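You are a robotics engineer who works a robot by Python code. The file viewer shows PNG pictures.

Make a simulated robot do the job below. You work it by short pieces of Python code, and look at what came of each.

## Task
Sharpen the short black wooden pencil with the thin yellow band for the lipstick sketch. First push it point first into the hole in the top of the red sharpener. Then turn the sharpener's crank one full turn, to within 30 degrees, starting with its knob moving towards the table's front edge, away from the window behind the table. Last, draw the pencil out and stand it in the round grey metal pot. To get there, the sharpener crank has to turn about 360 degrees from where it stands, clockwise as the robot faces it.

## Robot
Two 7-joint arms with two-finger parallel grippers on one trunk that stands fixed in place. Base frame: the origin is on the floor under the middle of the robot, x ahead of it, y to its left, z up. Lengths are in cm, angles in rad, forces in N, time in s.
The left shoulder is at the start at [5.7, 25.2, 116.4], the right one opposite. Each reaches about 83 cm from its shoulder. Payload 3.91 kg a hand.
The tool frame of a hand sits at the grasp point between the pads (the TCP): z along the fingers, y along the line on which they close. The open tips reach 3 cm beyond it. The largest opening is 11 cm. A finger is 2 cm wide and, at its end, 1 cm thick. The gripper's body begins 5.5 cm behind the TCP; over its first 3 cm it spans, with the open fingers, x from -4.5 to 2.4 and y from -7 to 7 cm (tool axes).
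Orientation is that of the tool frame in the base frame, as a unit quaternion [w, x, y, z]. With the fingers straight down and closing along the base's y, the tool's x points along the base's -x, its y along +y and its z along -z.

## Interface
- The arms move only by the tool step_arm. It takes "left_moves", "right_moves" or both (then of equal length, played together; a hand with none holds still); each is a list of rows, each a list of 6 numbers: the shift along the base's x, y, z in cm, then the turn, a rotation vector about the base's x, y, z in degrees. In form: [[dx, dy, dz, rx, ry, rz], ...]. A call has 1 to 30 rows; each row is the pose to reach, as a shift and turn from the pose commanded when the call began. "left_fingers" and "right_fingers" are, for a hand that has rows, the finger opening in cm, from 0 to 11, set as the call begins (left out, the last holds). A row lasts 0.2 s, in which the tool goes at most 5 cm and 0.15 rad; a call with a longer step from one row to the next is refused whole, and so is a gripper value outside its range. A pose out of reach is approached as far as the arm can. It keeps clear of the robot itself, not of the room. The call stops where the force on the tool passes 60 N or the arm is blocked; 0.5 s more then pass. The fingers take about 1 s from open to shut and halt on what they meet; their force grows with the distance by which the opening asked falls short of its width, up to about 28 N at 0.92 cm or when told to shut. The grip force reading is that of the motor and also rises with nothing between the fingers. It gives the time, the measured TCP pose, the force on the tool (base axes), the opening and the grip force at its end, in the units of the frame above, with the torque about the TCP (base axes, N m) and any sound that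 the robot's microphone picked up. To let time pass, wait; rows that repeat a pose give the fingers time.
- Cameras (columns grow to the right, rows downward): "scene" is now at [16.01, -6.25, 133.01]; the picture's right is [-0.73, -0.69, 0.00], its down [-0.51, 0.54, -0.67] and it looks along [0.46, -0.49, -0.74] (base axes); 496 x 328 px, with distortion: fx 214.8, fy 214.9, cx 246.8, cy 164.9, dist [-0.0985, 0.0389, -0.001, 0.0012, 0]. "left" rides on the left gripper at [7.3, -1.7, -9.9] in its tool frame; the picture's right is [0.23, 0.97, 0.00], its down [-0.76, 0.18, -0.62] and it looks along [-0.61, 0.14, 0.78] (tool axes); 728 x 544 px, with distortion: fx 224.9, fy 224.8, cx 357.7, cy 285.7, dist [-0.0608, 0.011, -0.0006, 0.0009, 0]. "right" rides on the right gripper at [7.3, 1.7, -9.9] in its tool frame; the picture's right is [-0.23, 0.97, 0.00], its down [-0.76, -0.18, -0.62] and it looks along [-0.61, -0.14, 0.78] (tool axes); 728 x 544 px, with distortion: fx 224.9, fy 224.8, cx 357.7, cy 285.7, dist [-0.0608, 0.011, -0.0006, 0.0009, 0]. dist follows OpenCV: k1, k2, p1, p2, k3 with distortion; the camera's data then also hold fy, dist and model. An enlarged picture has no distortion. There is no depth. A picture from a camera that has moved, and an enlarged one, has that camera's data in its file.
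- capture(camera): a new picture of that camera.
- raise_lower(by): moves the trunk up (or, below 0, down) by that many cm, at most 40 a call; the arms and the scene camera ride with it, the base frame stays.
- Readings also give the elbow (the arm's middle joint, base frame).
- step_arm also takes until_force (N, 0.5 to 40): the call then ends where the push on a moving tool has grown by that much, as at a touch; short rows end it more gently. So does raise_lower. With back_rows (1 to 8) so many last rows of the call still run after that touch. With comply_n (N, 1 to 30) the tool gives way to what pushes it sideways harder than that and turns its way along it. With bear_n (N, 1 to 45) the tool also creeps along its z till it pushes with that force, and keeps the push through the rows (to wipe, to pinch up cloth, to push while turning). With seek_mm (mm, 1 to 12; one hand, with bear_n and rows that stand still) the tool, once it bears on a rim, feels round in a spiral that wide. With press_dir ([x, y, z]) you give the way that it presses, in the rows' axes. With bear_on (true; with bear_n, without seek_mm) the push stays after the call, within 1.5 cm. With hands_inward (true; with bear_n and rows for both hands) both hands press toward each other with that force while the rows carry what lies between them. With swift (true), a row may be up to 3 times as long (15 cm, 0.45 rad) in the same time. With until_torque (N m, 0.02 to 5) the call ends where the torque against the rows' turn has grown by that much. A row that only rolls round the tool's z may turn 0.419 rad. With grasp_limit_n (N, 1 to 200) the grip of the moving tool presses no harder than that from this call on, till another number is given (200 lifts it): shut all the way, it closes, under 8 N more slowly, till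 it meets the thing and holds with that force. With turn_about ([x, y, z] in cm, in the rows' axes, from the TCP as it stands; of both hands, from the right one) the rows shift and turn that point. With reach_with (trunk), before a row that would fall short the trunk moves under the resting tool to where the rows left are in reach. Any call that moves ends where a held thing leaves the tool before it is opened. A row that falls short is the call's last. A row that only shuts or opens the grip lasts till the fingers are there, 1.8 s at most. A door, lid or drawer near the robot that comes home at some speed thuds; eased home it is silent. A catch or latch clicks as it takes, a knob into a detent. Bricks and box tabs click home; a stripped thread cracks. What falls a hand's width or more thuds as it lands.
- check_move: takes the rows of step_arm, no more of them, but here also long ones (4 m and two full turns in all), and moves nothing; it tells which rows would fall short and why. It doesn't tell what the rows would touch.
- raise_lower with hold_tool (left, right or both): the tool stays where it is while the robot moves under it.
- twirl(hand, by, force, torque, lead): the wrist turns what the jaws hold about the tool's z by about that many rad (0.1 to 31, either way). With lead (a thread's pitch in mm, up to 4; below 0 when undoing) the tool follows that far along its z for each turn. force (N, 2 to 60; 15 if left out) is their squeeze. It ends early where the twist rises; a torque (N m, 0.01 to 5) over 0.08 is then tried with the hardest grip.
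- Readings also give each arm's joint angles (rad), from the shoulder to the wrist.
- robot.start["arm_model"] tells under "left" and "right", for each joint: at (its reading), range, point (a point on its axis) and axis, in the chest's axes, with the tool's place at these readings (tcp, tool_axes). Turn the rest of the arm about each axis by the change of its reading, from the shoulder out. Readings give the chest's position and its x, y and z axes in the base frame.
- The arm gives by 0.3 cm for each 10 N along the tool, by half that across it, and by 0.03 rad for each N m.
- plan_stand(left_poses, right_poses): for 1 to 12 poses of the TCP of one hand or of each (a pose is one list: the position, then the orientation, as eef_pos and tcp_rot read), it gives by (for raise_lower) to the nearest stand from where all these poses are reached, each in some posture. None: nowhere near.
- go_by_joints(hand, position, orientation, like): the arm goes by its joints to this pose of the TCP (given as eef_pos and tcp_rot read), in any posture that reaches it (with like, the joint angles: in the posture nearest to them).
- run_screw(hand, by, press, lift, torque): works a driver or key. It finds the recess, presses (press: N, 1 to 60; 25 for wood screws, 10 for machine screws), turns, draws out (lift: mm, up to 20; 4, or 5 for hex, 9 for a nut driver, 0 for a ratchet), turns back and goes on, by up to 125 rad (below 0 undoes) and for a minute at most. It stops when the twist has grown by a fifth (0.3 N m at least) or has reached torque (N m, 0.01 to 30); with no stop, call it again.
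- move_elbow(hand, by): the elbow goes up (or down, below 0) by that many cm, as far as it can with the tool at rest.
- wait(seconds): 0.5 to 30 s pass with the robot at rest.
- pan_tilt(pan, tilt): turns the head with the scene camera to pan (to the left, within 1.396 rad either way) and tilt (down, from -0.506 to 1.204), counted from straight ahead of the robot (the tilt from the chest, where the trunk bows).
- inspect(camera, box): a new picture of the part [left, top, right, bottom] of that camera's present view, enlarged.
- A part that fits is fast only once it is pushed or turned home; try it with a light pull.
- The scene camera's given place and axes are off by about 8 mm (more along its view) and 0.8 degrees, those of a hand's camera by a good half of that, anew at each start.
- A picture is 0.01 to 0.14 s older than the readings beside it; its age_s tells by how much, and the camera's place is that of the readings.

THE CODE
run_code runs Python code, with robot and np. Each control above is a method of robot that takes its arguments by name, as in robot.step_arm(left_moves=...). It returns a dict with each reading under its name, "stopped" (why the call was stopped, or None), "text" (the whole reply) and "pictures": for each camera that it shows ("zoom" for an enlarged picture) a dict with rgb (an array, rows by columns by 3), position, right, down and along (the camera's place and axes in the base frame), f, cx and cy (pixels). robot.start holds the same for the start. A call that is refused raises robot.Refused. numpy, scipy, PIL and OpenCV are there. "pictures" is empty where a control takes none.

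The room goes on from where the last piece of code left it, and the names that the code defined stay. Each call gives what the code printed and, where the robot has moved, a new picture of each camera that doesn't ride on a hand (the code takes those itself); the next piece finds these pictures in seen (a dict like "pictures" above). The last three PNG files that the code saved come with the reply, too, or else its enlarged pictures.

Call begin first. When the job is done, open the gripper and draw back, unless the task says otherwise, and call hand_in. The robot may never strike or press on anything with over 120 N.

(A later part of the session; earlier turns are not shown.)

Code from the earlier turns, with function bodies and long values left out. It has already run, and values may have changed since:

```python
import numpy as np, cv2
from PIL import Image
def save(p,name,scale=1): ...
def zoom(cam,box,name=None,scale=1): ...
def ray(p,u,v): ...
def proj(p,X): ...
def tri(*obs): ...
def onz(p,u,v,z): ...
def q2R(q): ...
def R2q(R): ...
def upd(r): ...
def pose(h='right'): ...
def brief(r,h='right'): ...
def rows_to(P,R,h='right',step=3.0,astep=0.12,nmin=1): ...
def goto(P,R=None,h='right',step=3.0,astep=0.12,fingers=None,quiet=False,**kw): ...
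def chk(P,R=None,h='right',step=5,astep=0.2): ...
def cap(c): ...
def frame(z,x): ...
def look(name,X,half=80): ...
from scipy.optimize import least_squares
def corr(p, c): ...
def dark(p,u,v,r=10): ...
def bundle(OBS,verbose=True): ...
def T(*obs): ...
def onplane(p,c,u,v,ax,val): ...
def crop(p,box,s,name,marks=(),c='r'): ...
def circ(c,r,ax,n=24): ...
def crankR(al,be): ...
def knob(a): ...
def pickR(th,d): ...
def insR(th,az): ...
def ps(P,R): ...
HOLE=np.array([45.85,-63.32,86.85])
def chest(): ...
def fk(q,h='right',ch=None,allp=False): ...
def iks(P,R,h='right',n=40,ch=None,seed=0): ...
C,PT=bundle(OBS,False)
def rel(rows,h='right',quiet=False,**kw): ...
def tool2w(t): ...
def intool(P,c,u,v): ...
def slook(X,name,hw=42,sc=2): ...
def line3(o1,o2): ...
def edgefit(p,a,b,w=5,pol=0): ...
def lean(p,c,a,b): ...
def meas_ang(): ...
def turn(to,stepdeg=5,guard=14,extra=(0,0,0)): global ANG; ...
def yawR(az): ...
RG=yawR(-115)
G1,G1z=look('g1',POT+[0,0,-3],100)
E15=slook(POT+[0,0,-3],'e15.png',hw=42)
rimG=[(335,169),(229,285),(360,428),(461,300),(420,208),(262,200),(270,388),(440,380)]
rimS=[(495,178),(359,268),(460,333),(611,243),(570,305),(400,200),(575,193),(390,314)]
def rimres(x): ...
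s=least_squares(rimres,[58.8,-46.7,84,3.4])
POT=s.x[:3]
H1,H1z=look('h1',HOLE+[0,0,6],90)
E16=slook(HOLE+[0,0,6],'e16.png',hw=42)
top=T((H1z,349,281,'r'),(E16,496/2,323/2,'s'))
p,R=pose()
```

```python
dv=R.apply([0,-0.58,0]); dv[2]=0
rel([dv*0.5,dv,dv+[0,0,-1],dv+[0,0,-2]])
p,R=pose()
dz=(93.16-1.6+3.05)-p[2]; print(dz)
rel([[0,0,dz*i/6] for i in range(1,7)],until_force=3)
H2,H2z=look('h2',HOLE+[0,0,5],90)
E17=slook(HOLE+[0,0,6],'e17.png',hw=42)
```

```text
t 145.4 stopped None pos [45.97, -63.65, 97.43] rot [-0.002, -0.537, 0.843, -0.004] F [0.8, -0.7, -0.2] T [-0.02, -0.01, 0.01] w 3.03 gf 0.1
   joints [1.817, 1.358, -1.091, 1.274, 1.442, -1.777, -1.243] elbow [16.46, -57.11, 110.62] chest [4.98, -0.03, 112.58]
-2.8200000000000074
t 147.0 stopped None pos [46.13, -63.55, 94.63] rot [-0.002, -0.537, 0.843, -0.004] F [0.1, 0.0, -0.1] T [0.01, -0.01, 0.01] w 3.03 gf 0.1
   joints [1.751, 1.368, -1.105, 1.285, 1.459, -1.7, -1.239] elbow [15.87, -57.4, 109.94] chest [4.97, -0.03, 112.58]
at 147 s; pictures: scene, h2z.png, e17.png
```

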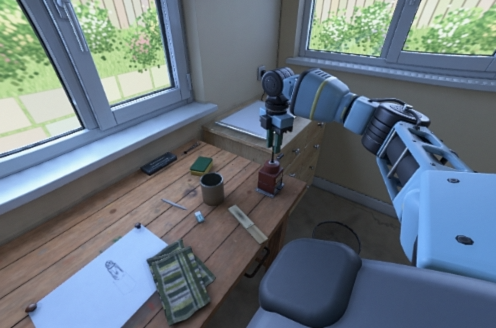

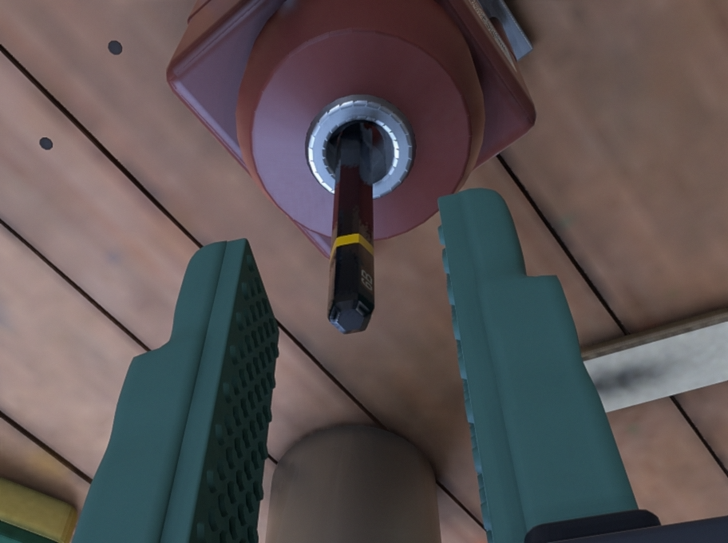

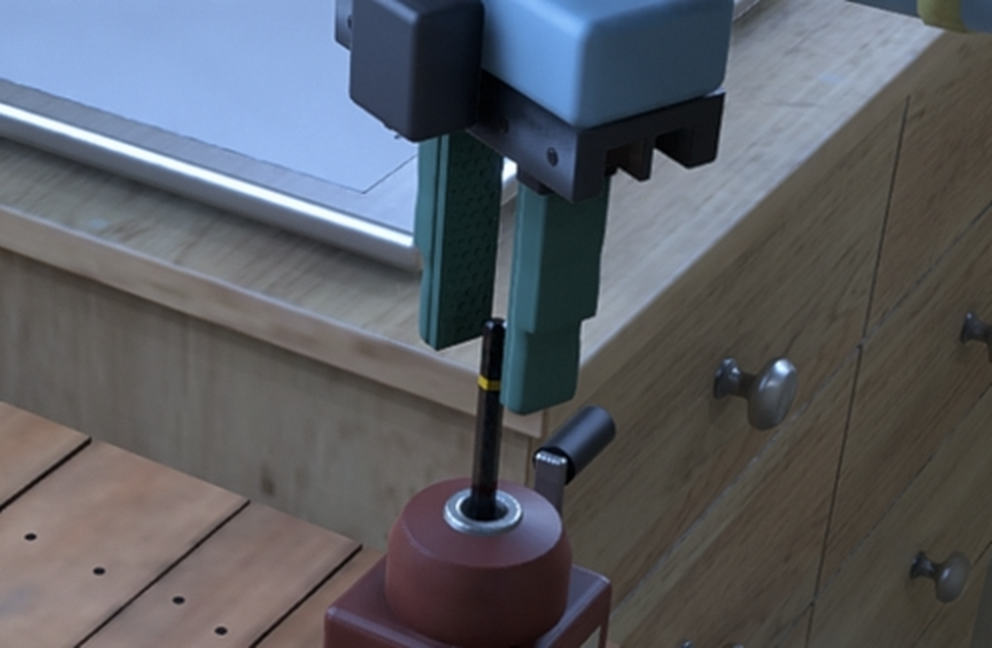

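```python
top2=T((H2z,350,315,'r'),(E17,494/2,323/2,'s')); p,R=pose(); tt=R.inv().apply(top2[0]-p); print(top2,tt.round(2))
dv=R.apply([0,np.clip(tt[1]-0.08,-0.2,0.2),0]); dv[2]=0; print(dv)
rel([dv,dv,dv],right_fingers=1.5)
rel([[0,0,0]]*4,right_fingers=0,grasp_limit_n=6)
r=rel([[0,0,0]]*3,right_fingers=0,grasp_limit_n=15)
ZG=pose()[0][2]
if np.linalg.norm(r['right_force'])<6 and r['right_grip_width']>0.5:
    r=rel([[0,0,0.25*i] for i in range(1,25)],until_force=8)
H3,H3z=look('h3',tool2w([0,0,7]),90)
E18=slook(HOLE+[0,0,6],'e18.png',hw=42)
```

```text
(array([ 45.92, -63.27,  93.22]), [0.02, 0.02]) [-0.18  0.32  1.41]
[-0.18125397  0.08453492  0.        ]
t 147.9 stopped None pos [45.95, -63.48, 94.57] rot [-0.002, -0.535, 0.845, -0.004] F [-0.3, 0.0, -0.3] T [-0.02, 0.0, 0.02] w 1.52 gf 0.1
   joints [1.747, 1.375, -1.103, 1.295, 1.463, -1.698, -1.232] elbow [15.84, -57.15, 110.26] chest [4.98, -0.03, 112.58]
t 149.2 stopped None pos [45.95, -63.48, 94.57] rot [-0.002, -0.535, 0.845, -0.004] F [0.4, 0.1, 0.1] T [0.04, 0.02, -0.01] w 0.66 gf 15.6
   joints [1.747, 1.374, -1.103, 1.295, 1.463, -1.698, -1.232] elbow [15.84, -57.15, 110.26] chest [4.97, -0.03, 112.58]
t 149.9 stopped None pos [45.95, -63.48, 94.57] rot [-0.002, -0.535, 0.845, -0.004] F [0.3, 0.3, -0.3] T [0.03, 0.03, 0.0] w 0.66 gf 16.0
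   joints [1.747, 1.374, -1.103, 1.295, 1.463, -1.698, -1.232] elbow [15.84, -57.15, 110.26] chest [4.97, -0.03, 112.58]
t 155.1 stopped None pos [45.99, -63.46, 100.81] rot [-0.003, -0.535, 0.845, -0.003] F [-0.2, -1.1, -0.1] T [-0.01, 0.0, 0.0] w 0.66 gf 15.6
   joints [1.878, 1.346, -1.072, 1.267, 1.424, -1.859, -1.243] elbow [16.85, -57.26, 111.49] chest [5.05, 0.04, 112.83]
at 155 s; pictures: scene, h3z.png, e18.png
```

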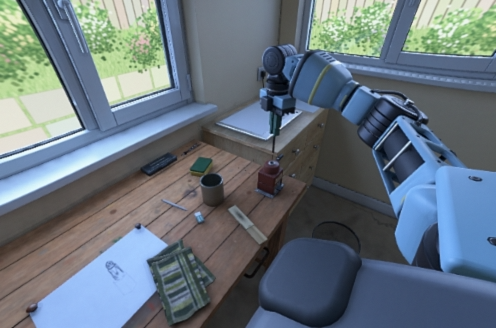

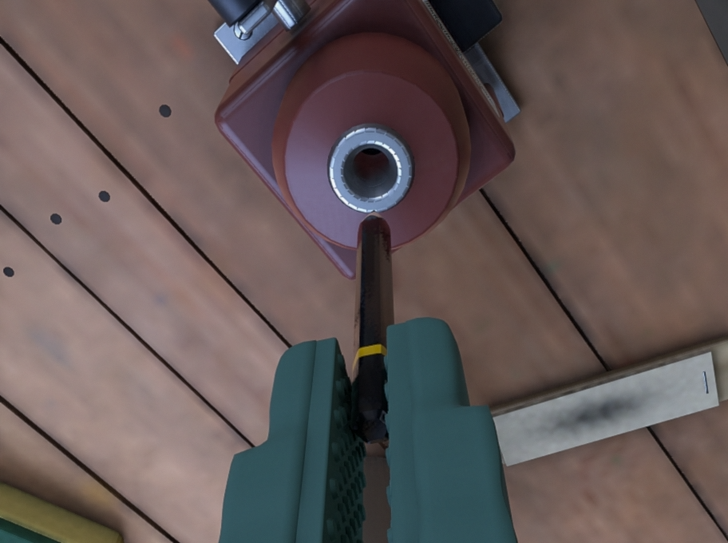

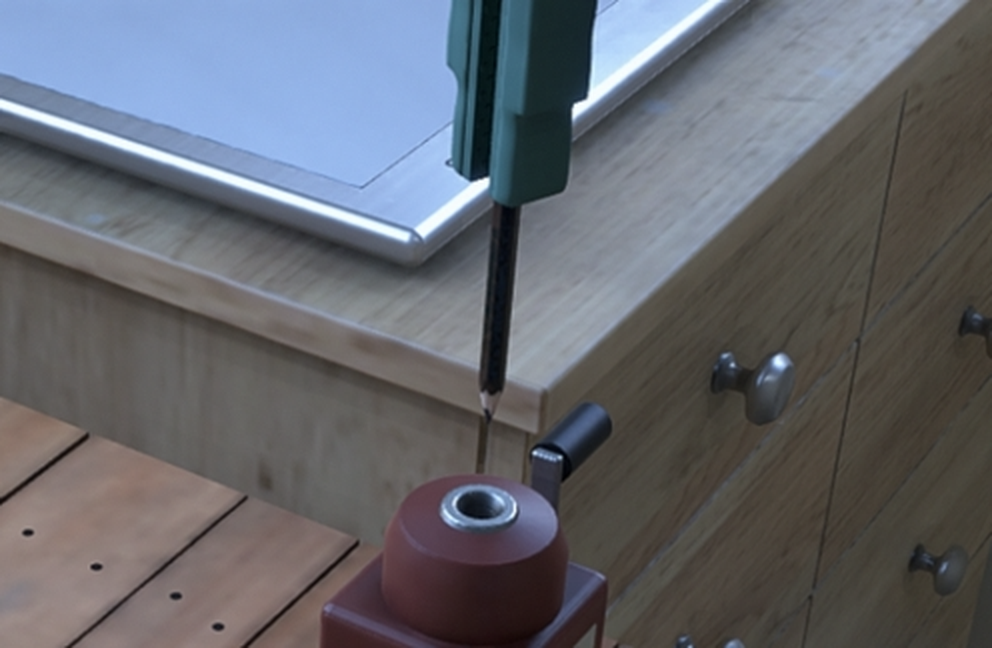

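```python
p,R=pose(); camp=corr(H3,C['r'])['position']; dv=np.array([45.83-camp[0],-63.34-camp[1],0]); print(dv)
goto(p+dv,R,step=1.5)
H4,H4z=look('h4',HOLE,28)
im=np.asarray(H4z['rgb']).astype(float); Image.fromarray((255*(im/255)**0.5).astype(np.uint8)).save('h4g.png')
im=np.asarray(H3z['rgb']).astype(float)[110:230,300:440]; Image.fromarray((255*(im/255)**0.5).astype(np.uint8)).resize((700,600),Image.BICUBIC).save('h3g.png')
```

```text
[4.91416347 5.73813511 0.        ]
t 156.8 stopped None pos [50.8, -57.9, 100.75] rot [-0.003, -0.535, 0.845, -0.003] F [-0.6, 0.4, 0.6] T [0.02, 0.02, -0.01] w 0.66 gf 16.0
   joints [1.894, 1.197, -1.059, 1.255, 1.388, -1.883, -1.119] elbow [21.53, -55.36, 110.85] chest [5.05, 0.04, 112.83]
at 157 s; pictures: scene, h4z.png, h4g.png, h3g.png
```

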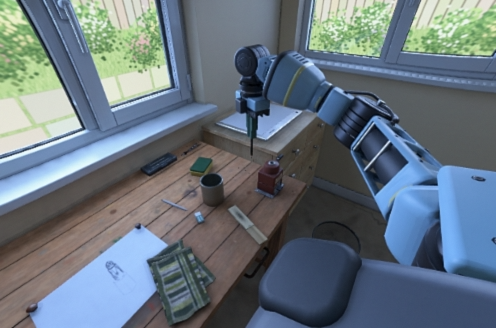

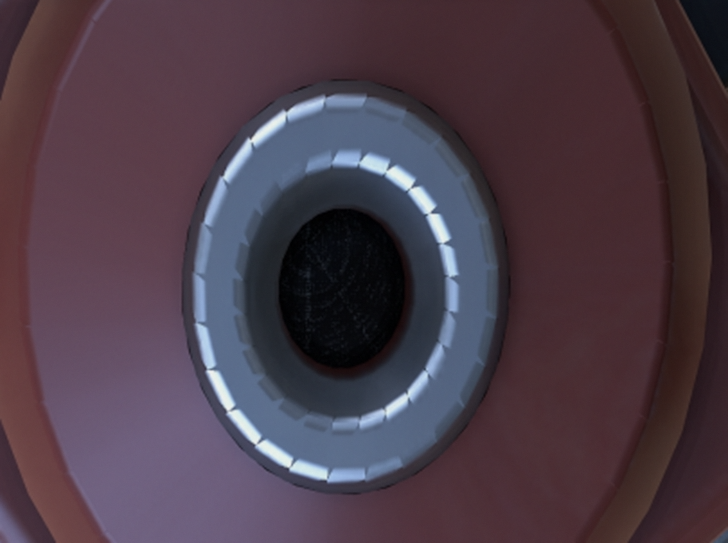

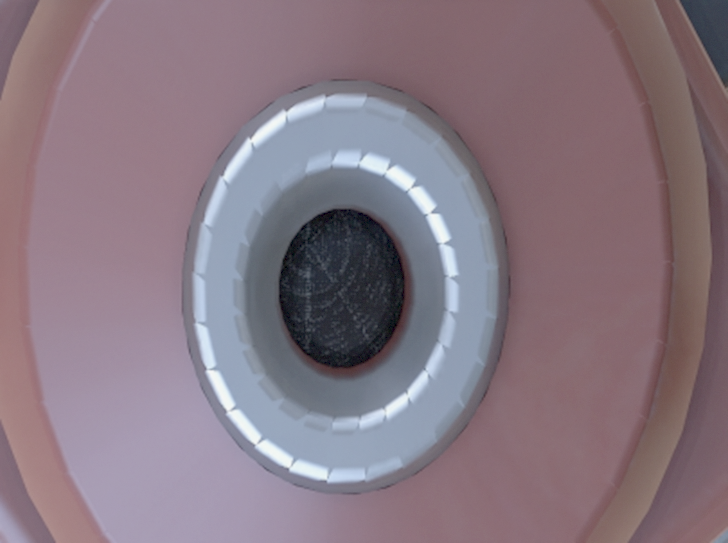

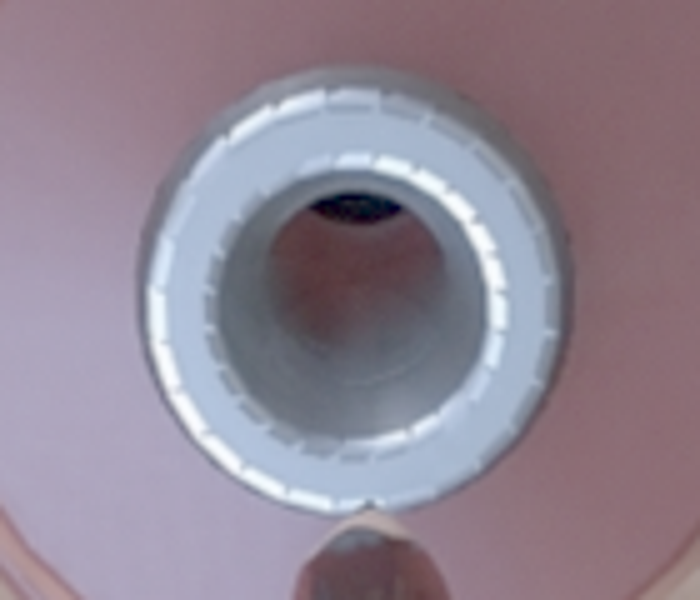

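```python
u_=np.array([np.cos(np.radians(65)),np.sin(np.radians(65)),0])
RQ=frame(-u_*np.sin(np.radians(5))+[0,0,-np.cos(np.radians(5))],-u_)
TIPT=np.array([-0.15,0,11.05])
tipgoal=np.array([59.2,-46.8,0])+1.2*u_
PQ=tipgoal+[0,0,86]-RQ.apply(TIPT); print(PQ)
chk(PQ-[0,0,11],RQ)
goto(PQ+[0,0,2],RQ,step=2)
goto(PQ,RQ,step=1)
G2,G2z=look('g2',POT+[0,0,0],110)
E19=slook(POT+[0,0,2],'e19.png',hw=45)
```

```text
[ 60.05100178 -44.9750208   97.02102478]
every row is in reach
t 158.8 stopped None pos [59.91, -44.89, 98.92] rot [-0.034, -0.537, 0.842, -0.022] F [1.1, 0.1, 0.4] T [-0.01, 0.03, 0.0] w 0.66 gf 15.3
   joints [1.922, 0.834, -1.117, 1.136, 1.265, -1.895, -0.909] elbow [30.95, -47.75, 109.88] chest [4.99, 0.02, 113.24]
t 159.5 stopped None pos [60.06, -44.88, 97.05] rot [-0.038, -0.537, 0.842, -0.022] F [-0.6, -0.1, -1.0] T [0.01, 0.01, -0.06] w 0.66 gf 15.0
   joints [1.888, 0.829, -1.121, 1.134, 1.255, -1.869, -0.906] elbow [30.92, -47.74, 109.16] chest [4.97, 0.01, 113.25]
at 159 s; pictures: scene, g2z.png, e19.png
```

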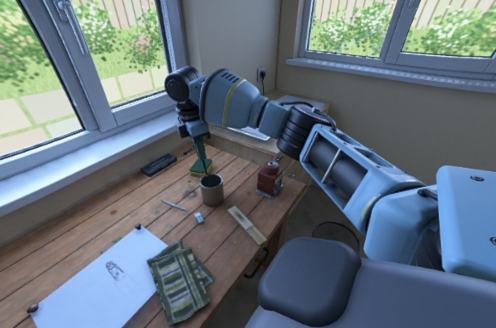

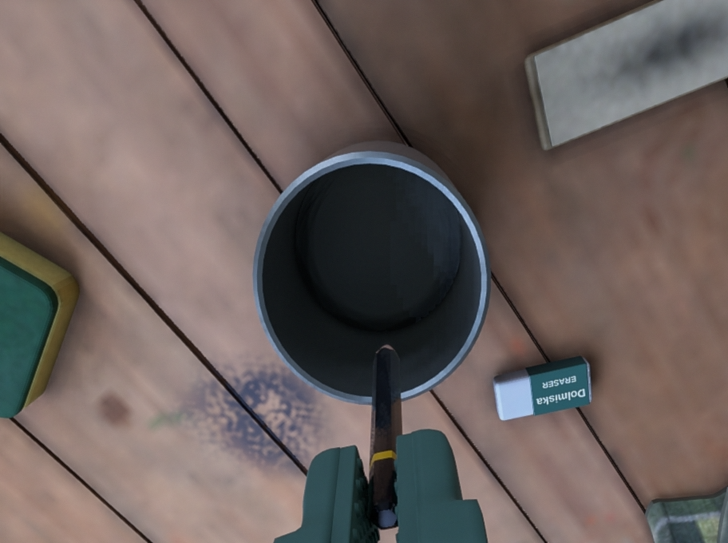

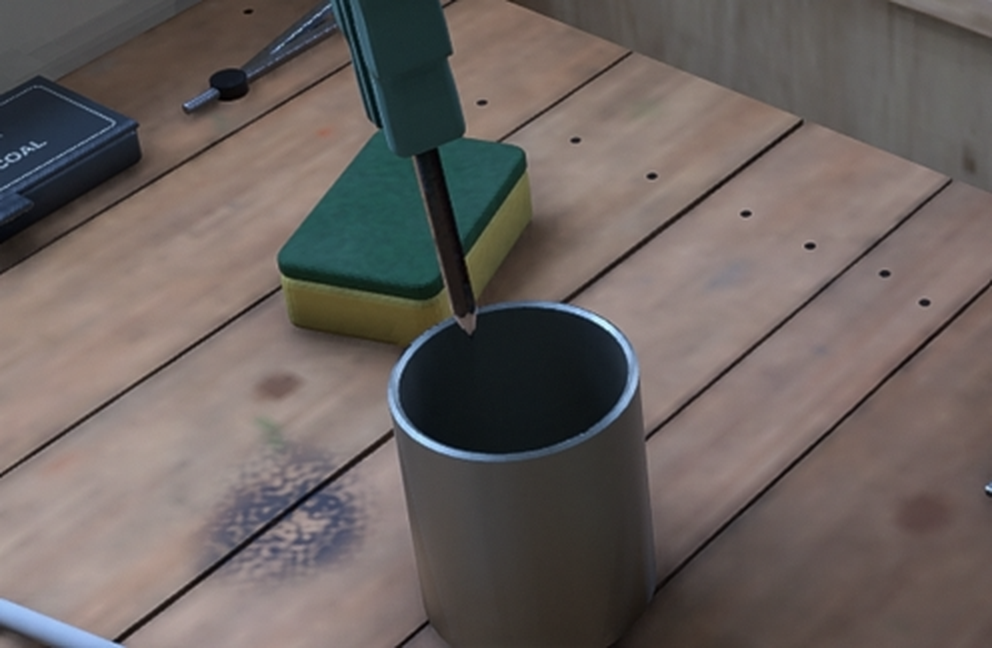

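```python
def rimfit(sets):
    def f(x):
        out=[]
        for pts,p,c,s in sets:
            for u,v in pts:
                o,dd=ray(corr(p,C[c]),u/s,v/s); X=o+dd*(x[2]-o[2])/dd[2]; out.append(np.hypot(*(X[:2]-x[:2]))-x[3])
        return out
    s=least_squares(f,[58.8,-46.7,84,3.4]); print(s.x.round(2),np.round(s.fun,2)); return s.x
rG=[(372,164),(262,280),(482,275),(360,396),(295,197),(452,200),(290,360),(450,362)]
rS=[(530,308),(399,390),(500,453),(628,372),(590,428),(440,329),(600,325),(425,435)]
x=rimfit([(rG,G2z,'r',1),(rS,E19,'s',2)])
tip=T((G2z,387,343,'r'),(E19,474/2,343/2,'s')); print(tip, tool2w(TIPT))
v=tip[0][:2]-x[:2]; print('tip from centre',v,np.linalg.norm(v))
```

```text
[ 59.26 -46.52  83.74   3.54] [-0.    0.01  0.04  0.01 -0.02  0.05  0.09 -0.02 -0.08 -0.05 -0.04 -0.01
 -0.    0.02 -0.   -0.  ]
(array([ 59.5 , -45.31,  85.8 ]), [0.02, 0.02]) [ 59.67663975 -45.60549374  86.02948759]
tip from centre [0.24065389 1.21240046] 1.2360538750258154
at 159 s; pictures: none, as the robot has not moved
```

```python
sh=-0.15*u_
r=rel([sh*min(1,i/3)+[0,0,-0.5*i] for i in range(1,19)],until_force=3)
if not r['stopped']:
    r=rel([[0,0,-0.08*i] for i in range(1,29)],until_force=2)
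r=upd(robot.wait(seconds=0.8)); brief(r); print('tip',tool2w(TIPT))
G3,G3z=look('g3',POT+[0,0,-2],130)
E20=slook(POT+[0,0,0],'e20.png',hw=45)
```

```text
t 163.5 stopped None pos [60.25, -45.08, 88.09] rot [-0.038, -0.538, 0.842, -0.022] F [-0.3, 0.1, 0.1] T [0.0, 0.02, -0.01] w 0.66 gf 15.1
   joints [1.761, 0.827, -1.169, 1.11, 1.244, -1.691, -0.909] elbow [30.39, -47.78, 106.03] chest [4.87, -0.05, 112.93]
t 169.0 stopped stopped in row 25 (right hand): the force on the tool changed by as much as was asked; the commanded pose now lies on the row's line, as far along as the tool got pos [60.26, -44.94, 86.41] rot [-0.037, -0.537, 0.842, -0.022] F [0.3, -0.9, -0.3] T [0.02, -0.03, -0.03] w 0.66 gf 15.3
   joints [1.73, 0.822, -1.169, 1.103, 1.234, -1.66, -0.911] elbow [30.49, -47.52, 105.03] chest [4.87, -0.05, 112.92]
t 169.8 stopped None pos [60.09, -45.05, 86.33] rot [-0.038, -0.538, 0.842, -0.022] F [-0.7, -0.7, 0.3] T [0.0, -0.01, 0.01] w 0.66 gf 16.1
   joints [1.728, 0.826, -1.168, 1.107, 1.236, -1.66, -0.909] elbow [30.17, -47.63, 105.12] chest [4.87, -0.05, 112.93]
tip [ 59.70737656 -45.7753011   75.30944931]
at 170 s; pictures: scene, g3z.png, e20.png
```

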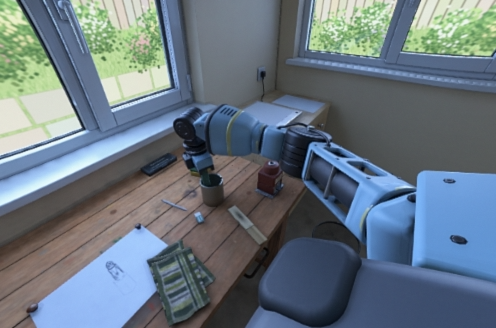

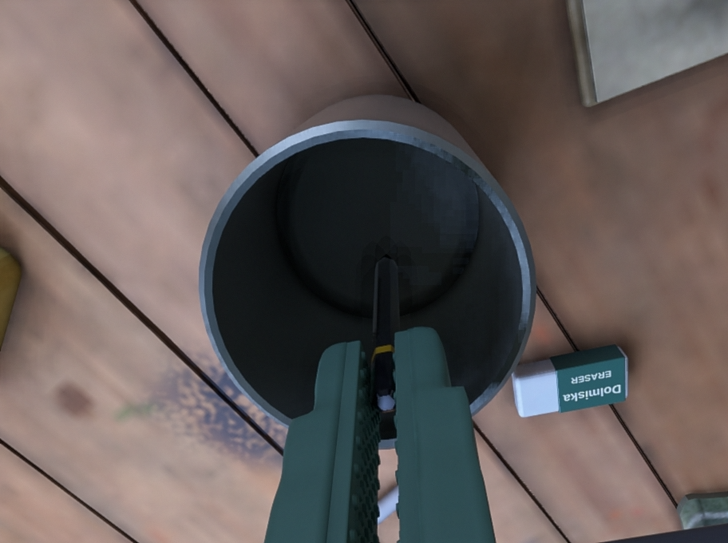

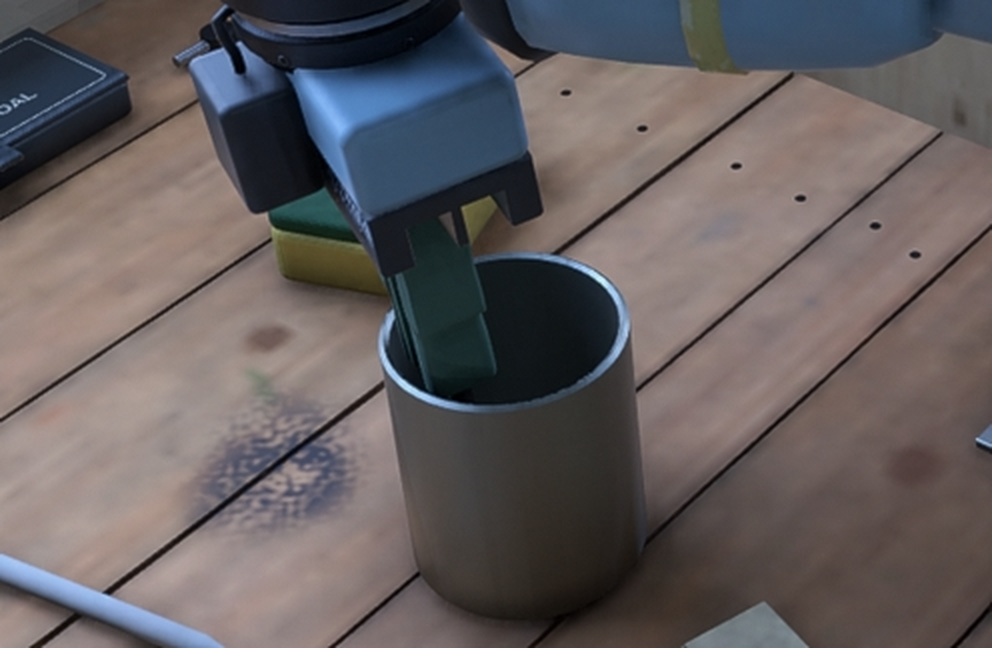

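```python
rel([[0,0,0]]*7,right_fingers=1.2)
G4,G4z=look('g4',POT+[0,0,-2],130)
r=rel([[0,0,0.3*i] for i in range(1,11)],until_force=4)
if not r['stopped']:
    rel([[0,0,1.5*i] for i in range(1,8)],right_fingers=6)
G5,G5z=look('g5',POT+[0,0,-2],110)
E21=slook(POT+[0,0,0],'e21.png',hw=45)
```

```text
t 171.3 stopped None pos [60.09, -45.05, 86.33] rot [-0.038, -0.538, 0.842, -0.022] F [0.2, 0.3, -0.2] T [-0.01, 0.01, -0.02] w 1.18 gf 0.1
   joints [1.728, 0.826, -1.168, 1.107, 1.236, -1.66, -0.909] elbow [30.17, -47.63, 105.12] chest [4.87, -0.05, 112.93]
t 173.7 stopped None pos [60.29, -45.09, 89.32] rot [-0.038, -0.538, 0.842, -0.022] F [-0.4, 0.2, 0.1] T [-0.01, 0.0, 0.01] w 1.18 gf 0.1
   joints [1.77, 0.833, -1.152, 1.124, 1.241, -1.719, -0.908] elbow [30.67, -47.95, 106.31] chest [4.87, -0.05, 112.93]
t 175.6 stopped None pos [60.22, -45.13, 100.01] rot [-0.036, -0.537, 0.842, -0.021] F [-0.3, -0.1, -0.2] T [-0.03, 0.01, 0.05] w 6.02 gf 0.1
   joints [1.944, 0.815, -1.098, 1.107, 1.246, -1.93, -0.927] elbow [31.38, -47.53, 110.49] chest [4.87, -0.05, 112.93]
at 176 s; pictures: scene, g4z.png, g5z.png, e21.png
```

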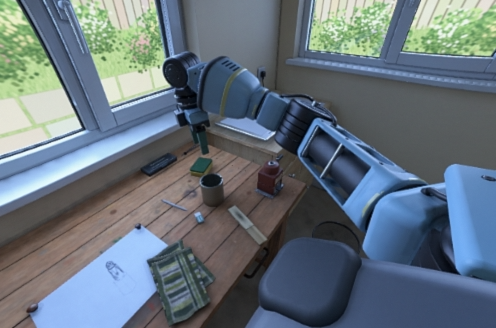

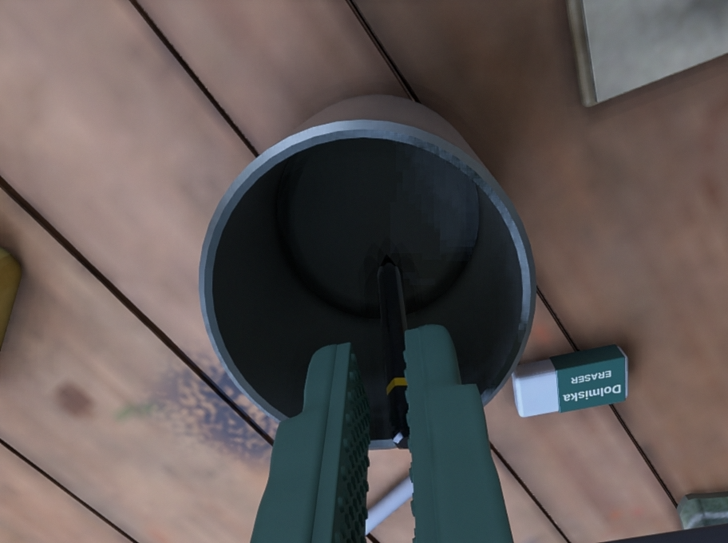

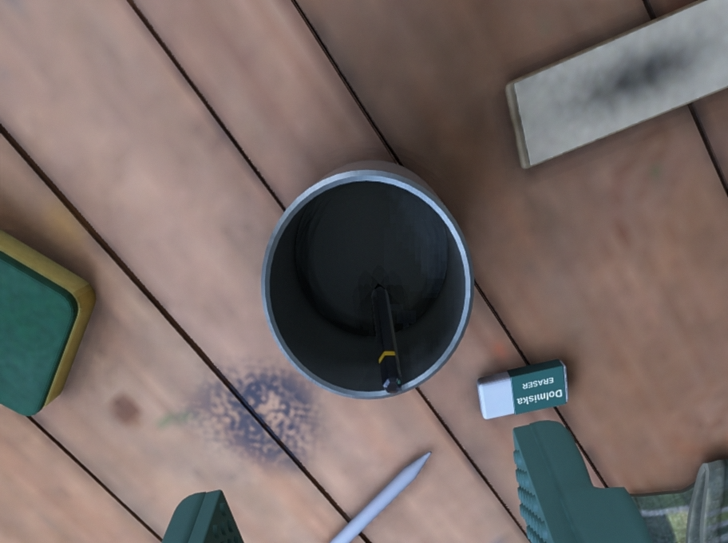

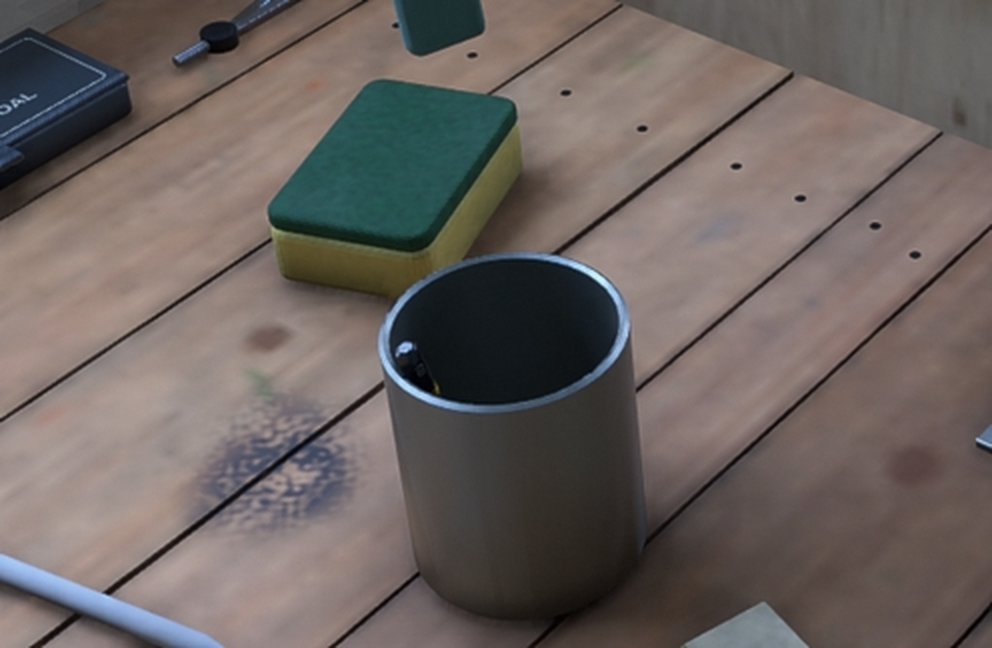

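```python
r=chk([42,-42,102],yawR(-140))
goto([42,-42,102],yawR(-140),fingers=11)
r=upd(robot.wait(seconds=3)); brief(r)
upd(robot.pan_tilt(pan=-0.6,tilt=0.68))
E22=slook([52,-55,82],'e22.png',hw=70)
Rf=cap('right'); save(Rf,'rf.png',1.4)
```

```text
every row is in reach
t 177.6 stopped None pos [42.04, -42.04, 101.59] rot [-0.005, -0.343, 0.939, -0.003] F [0.5, -0.6, 0.0] T [-0.01, 0.01, -0.01] w 10.99 gf 0.0
   joints [1.883, 1.344, -1.094, 1.986, 1.656, -1.874, -0.058] elbow [16.8, -57.31, 111.88] chest [4.91, -0.05, 112.94]
t 180.6 stopped None pos [42.0, -42.03, 101.61] rot [-0.004, -0.343, 0.939, -0.004] F [0.3, 0.3, -0.4] T [0.03, -0.04, -0.01] w 10.99 gf 0.0
   joints [1.883, 1.346, -1.094, 1.988, 1.655, -1.873, -0.056] elbow [16.66, -56.89, 111.65] chest [4.87, -0.05, 112.94]
at 182 s; pictures: scene, e22.png, rf.png
```

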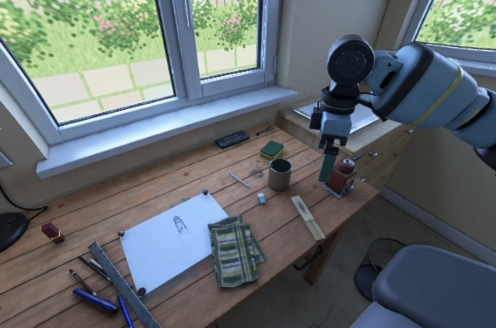

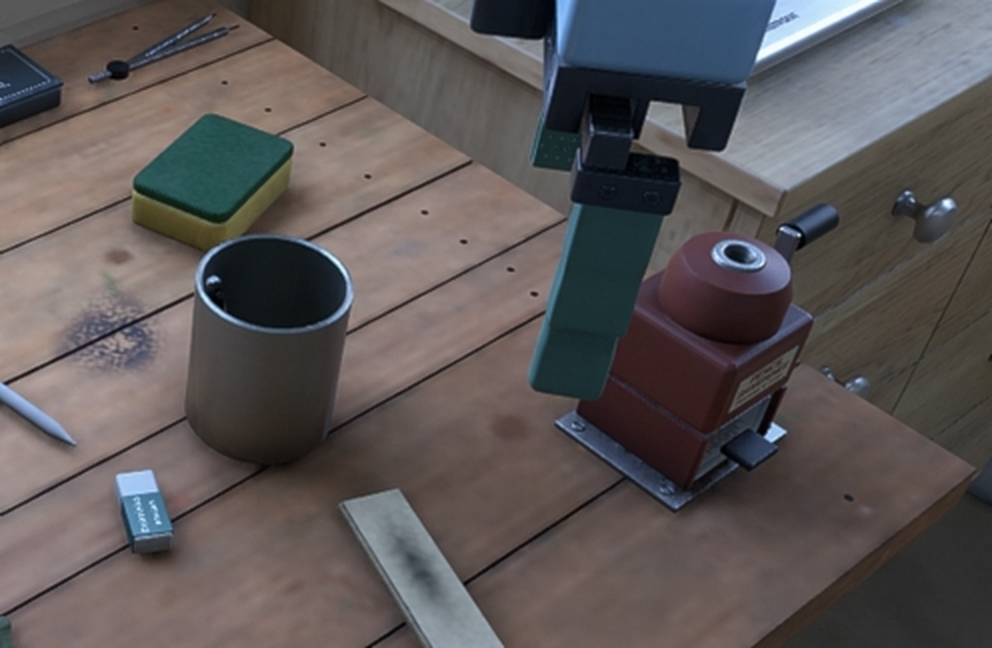

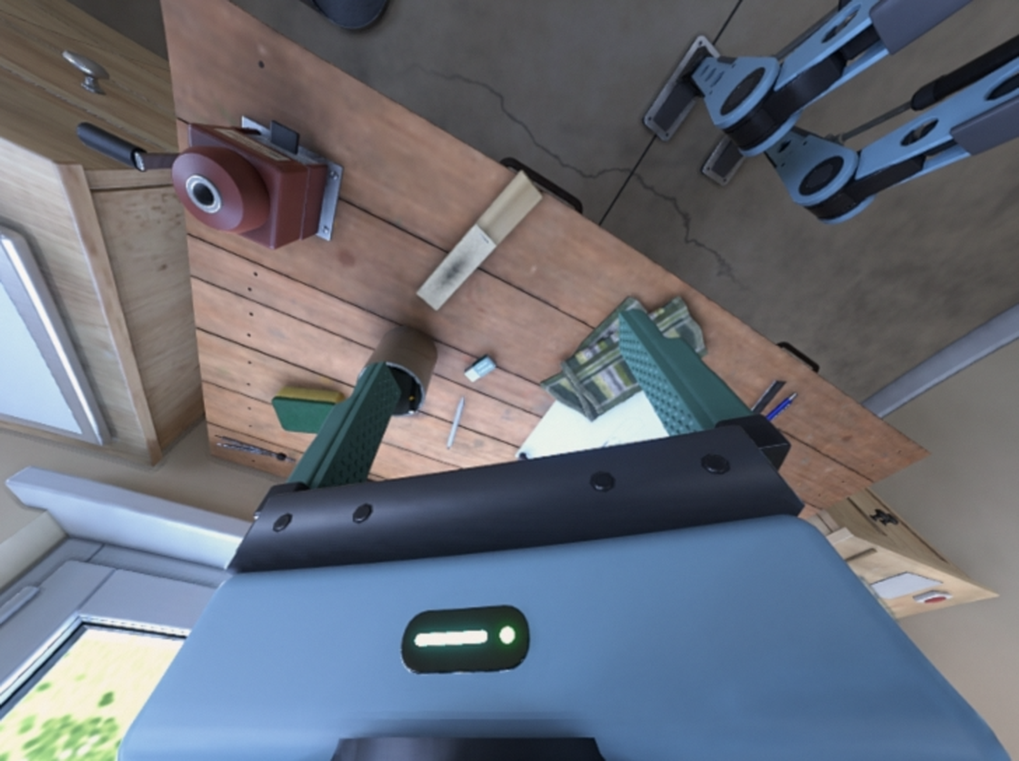

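Request:
hand_in()

```text
Handed in.
```

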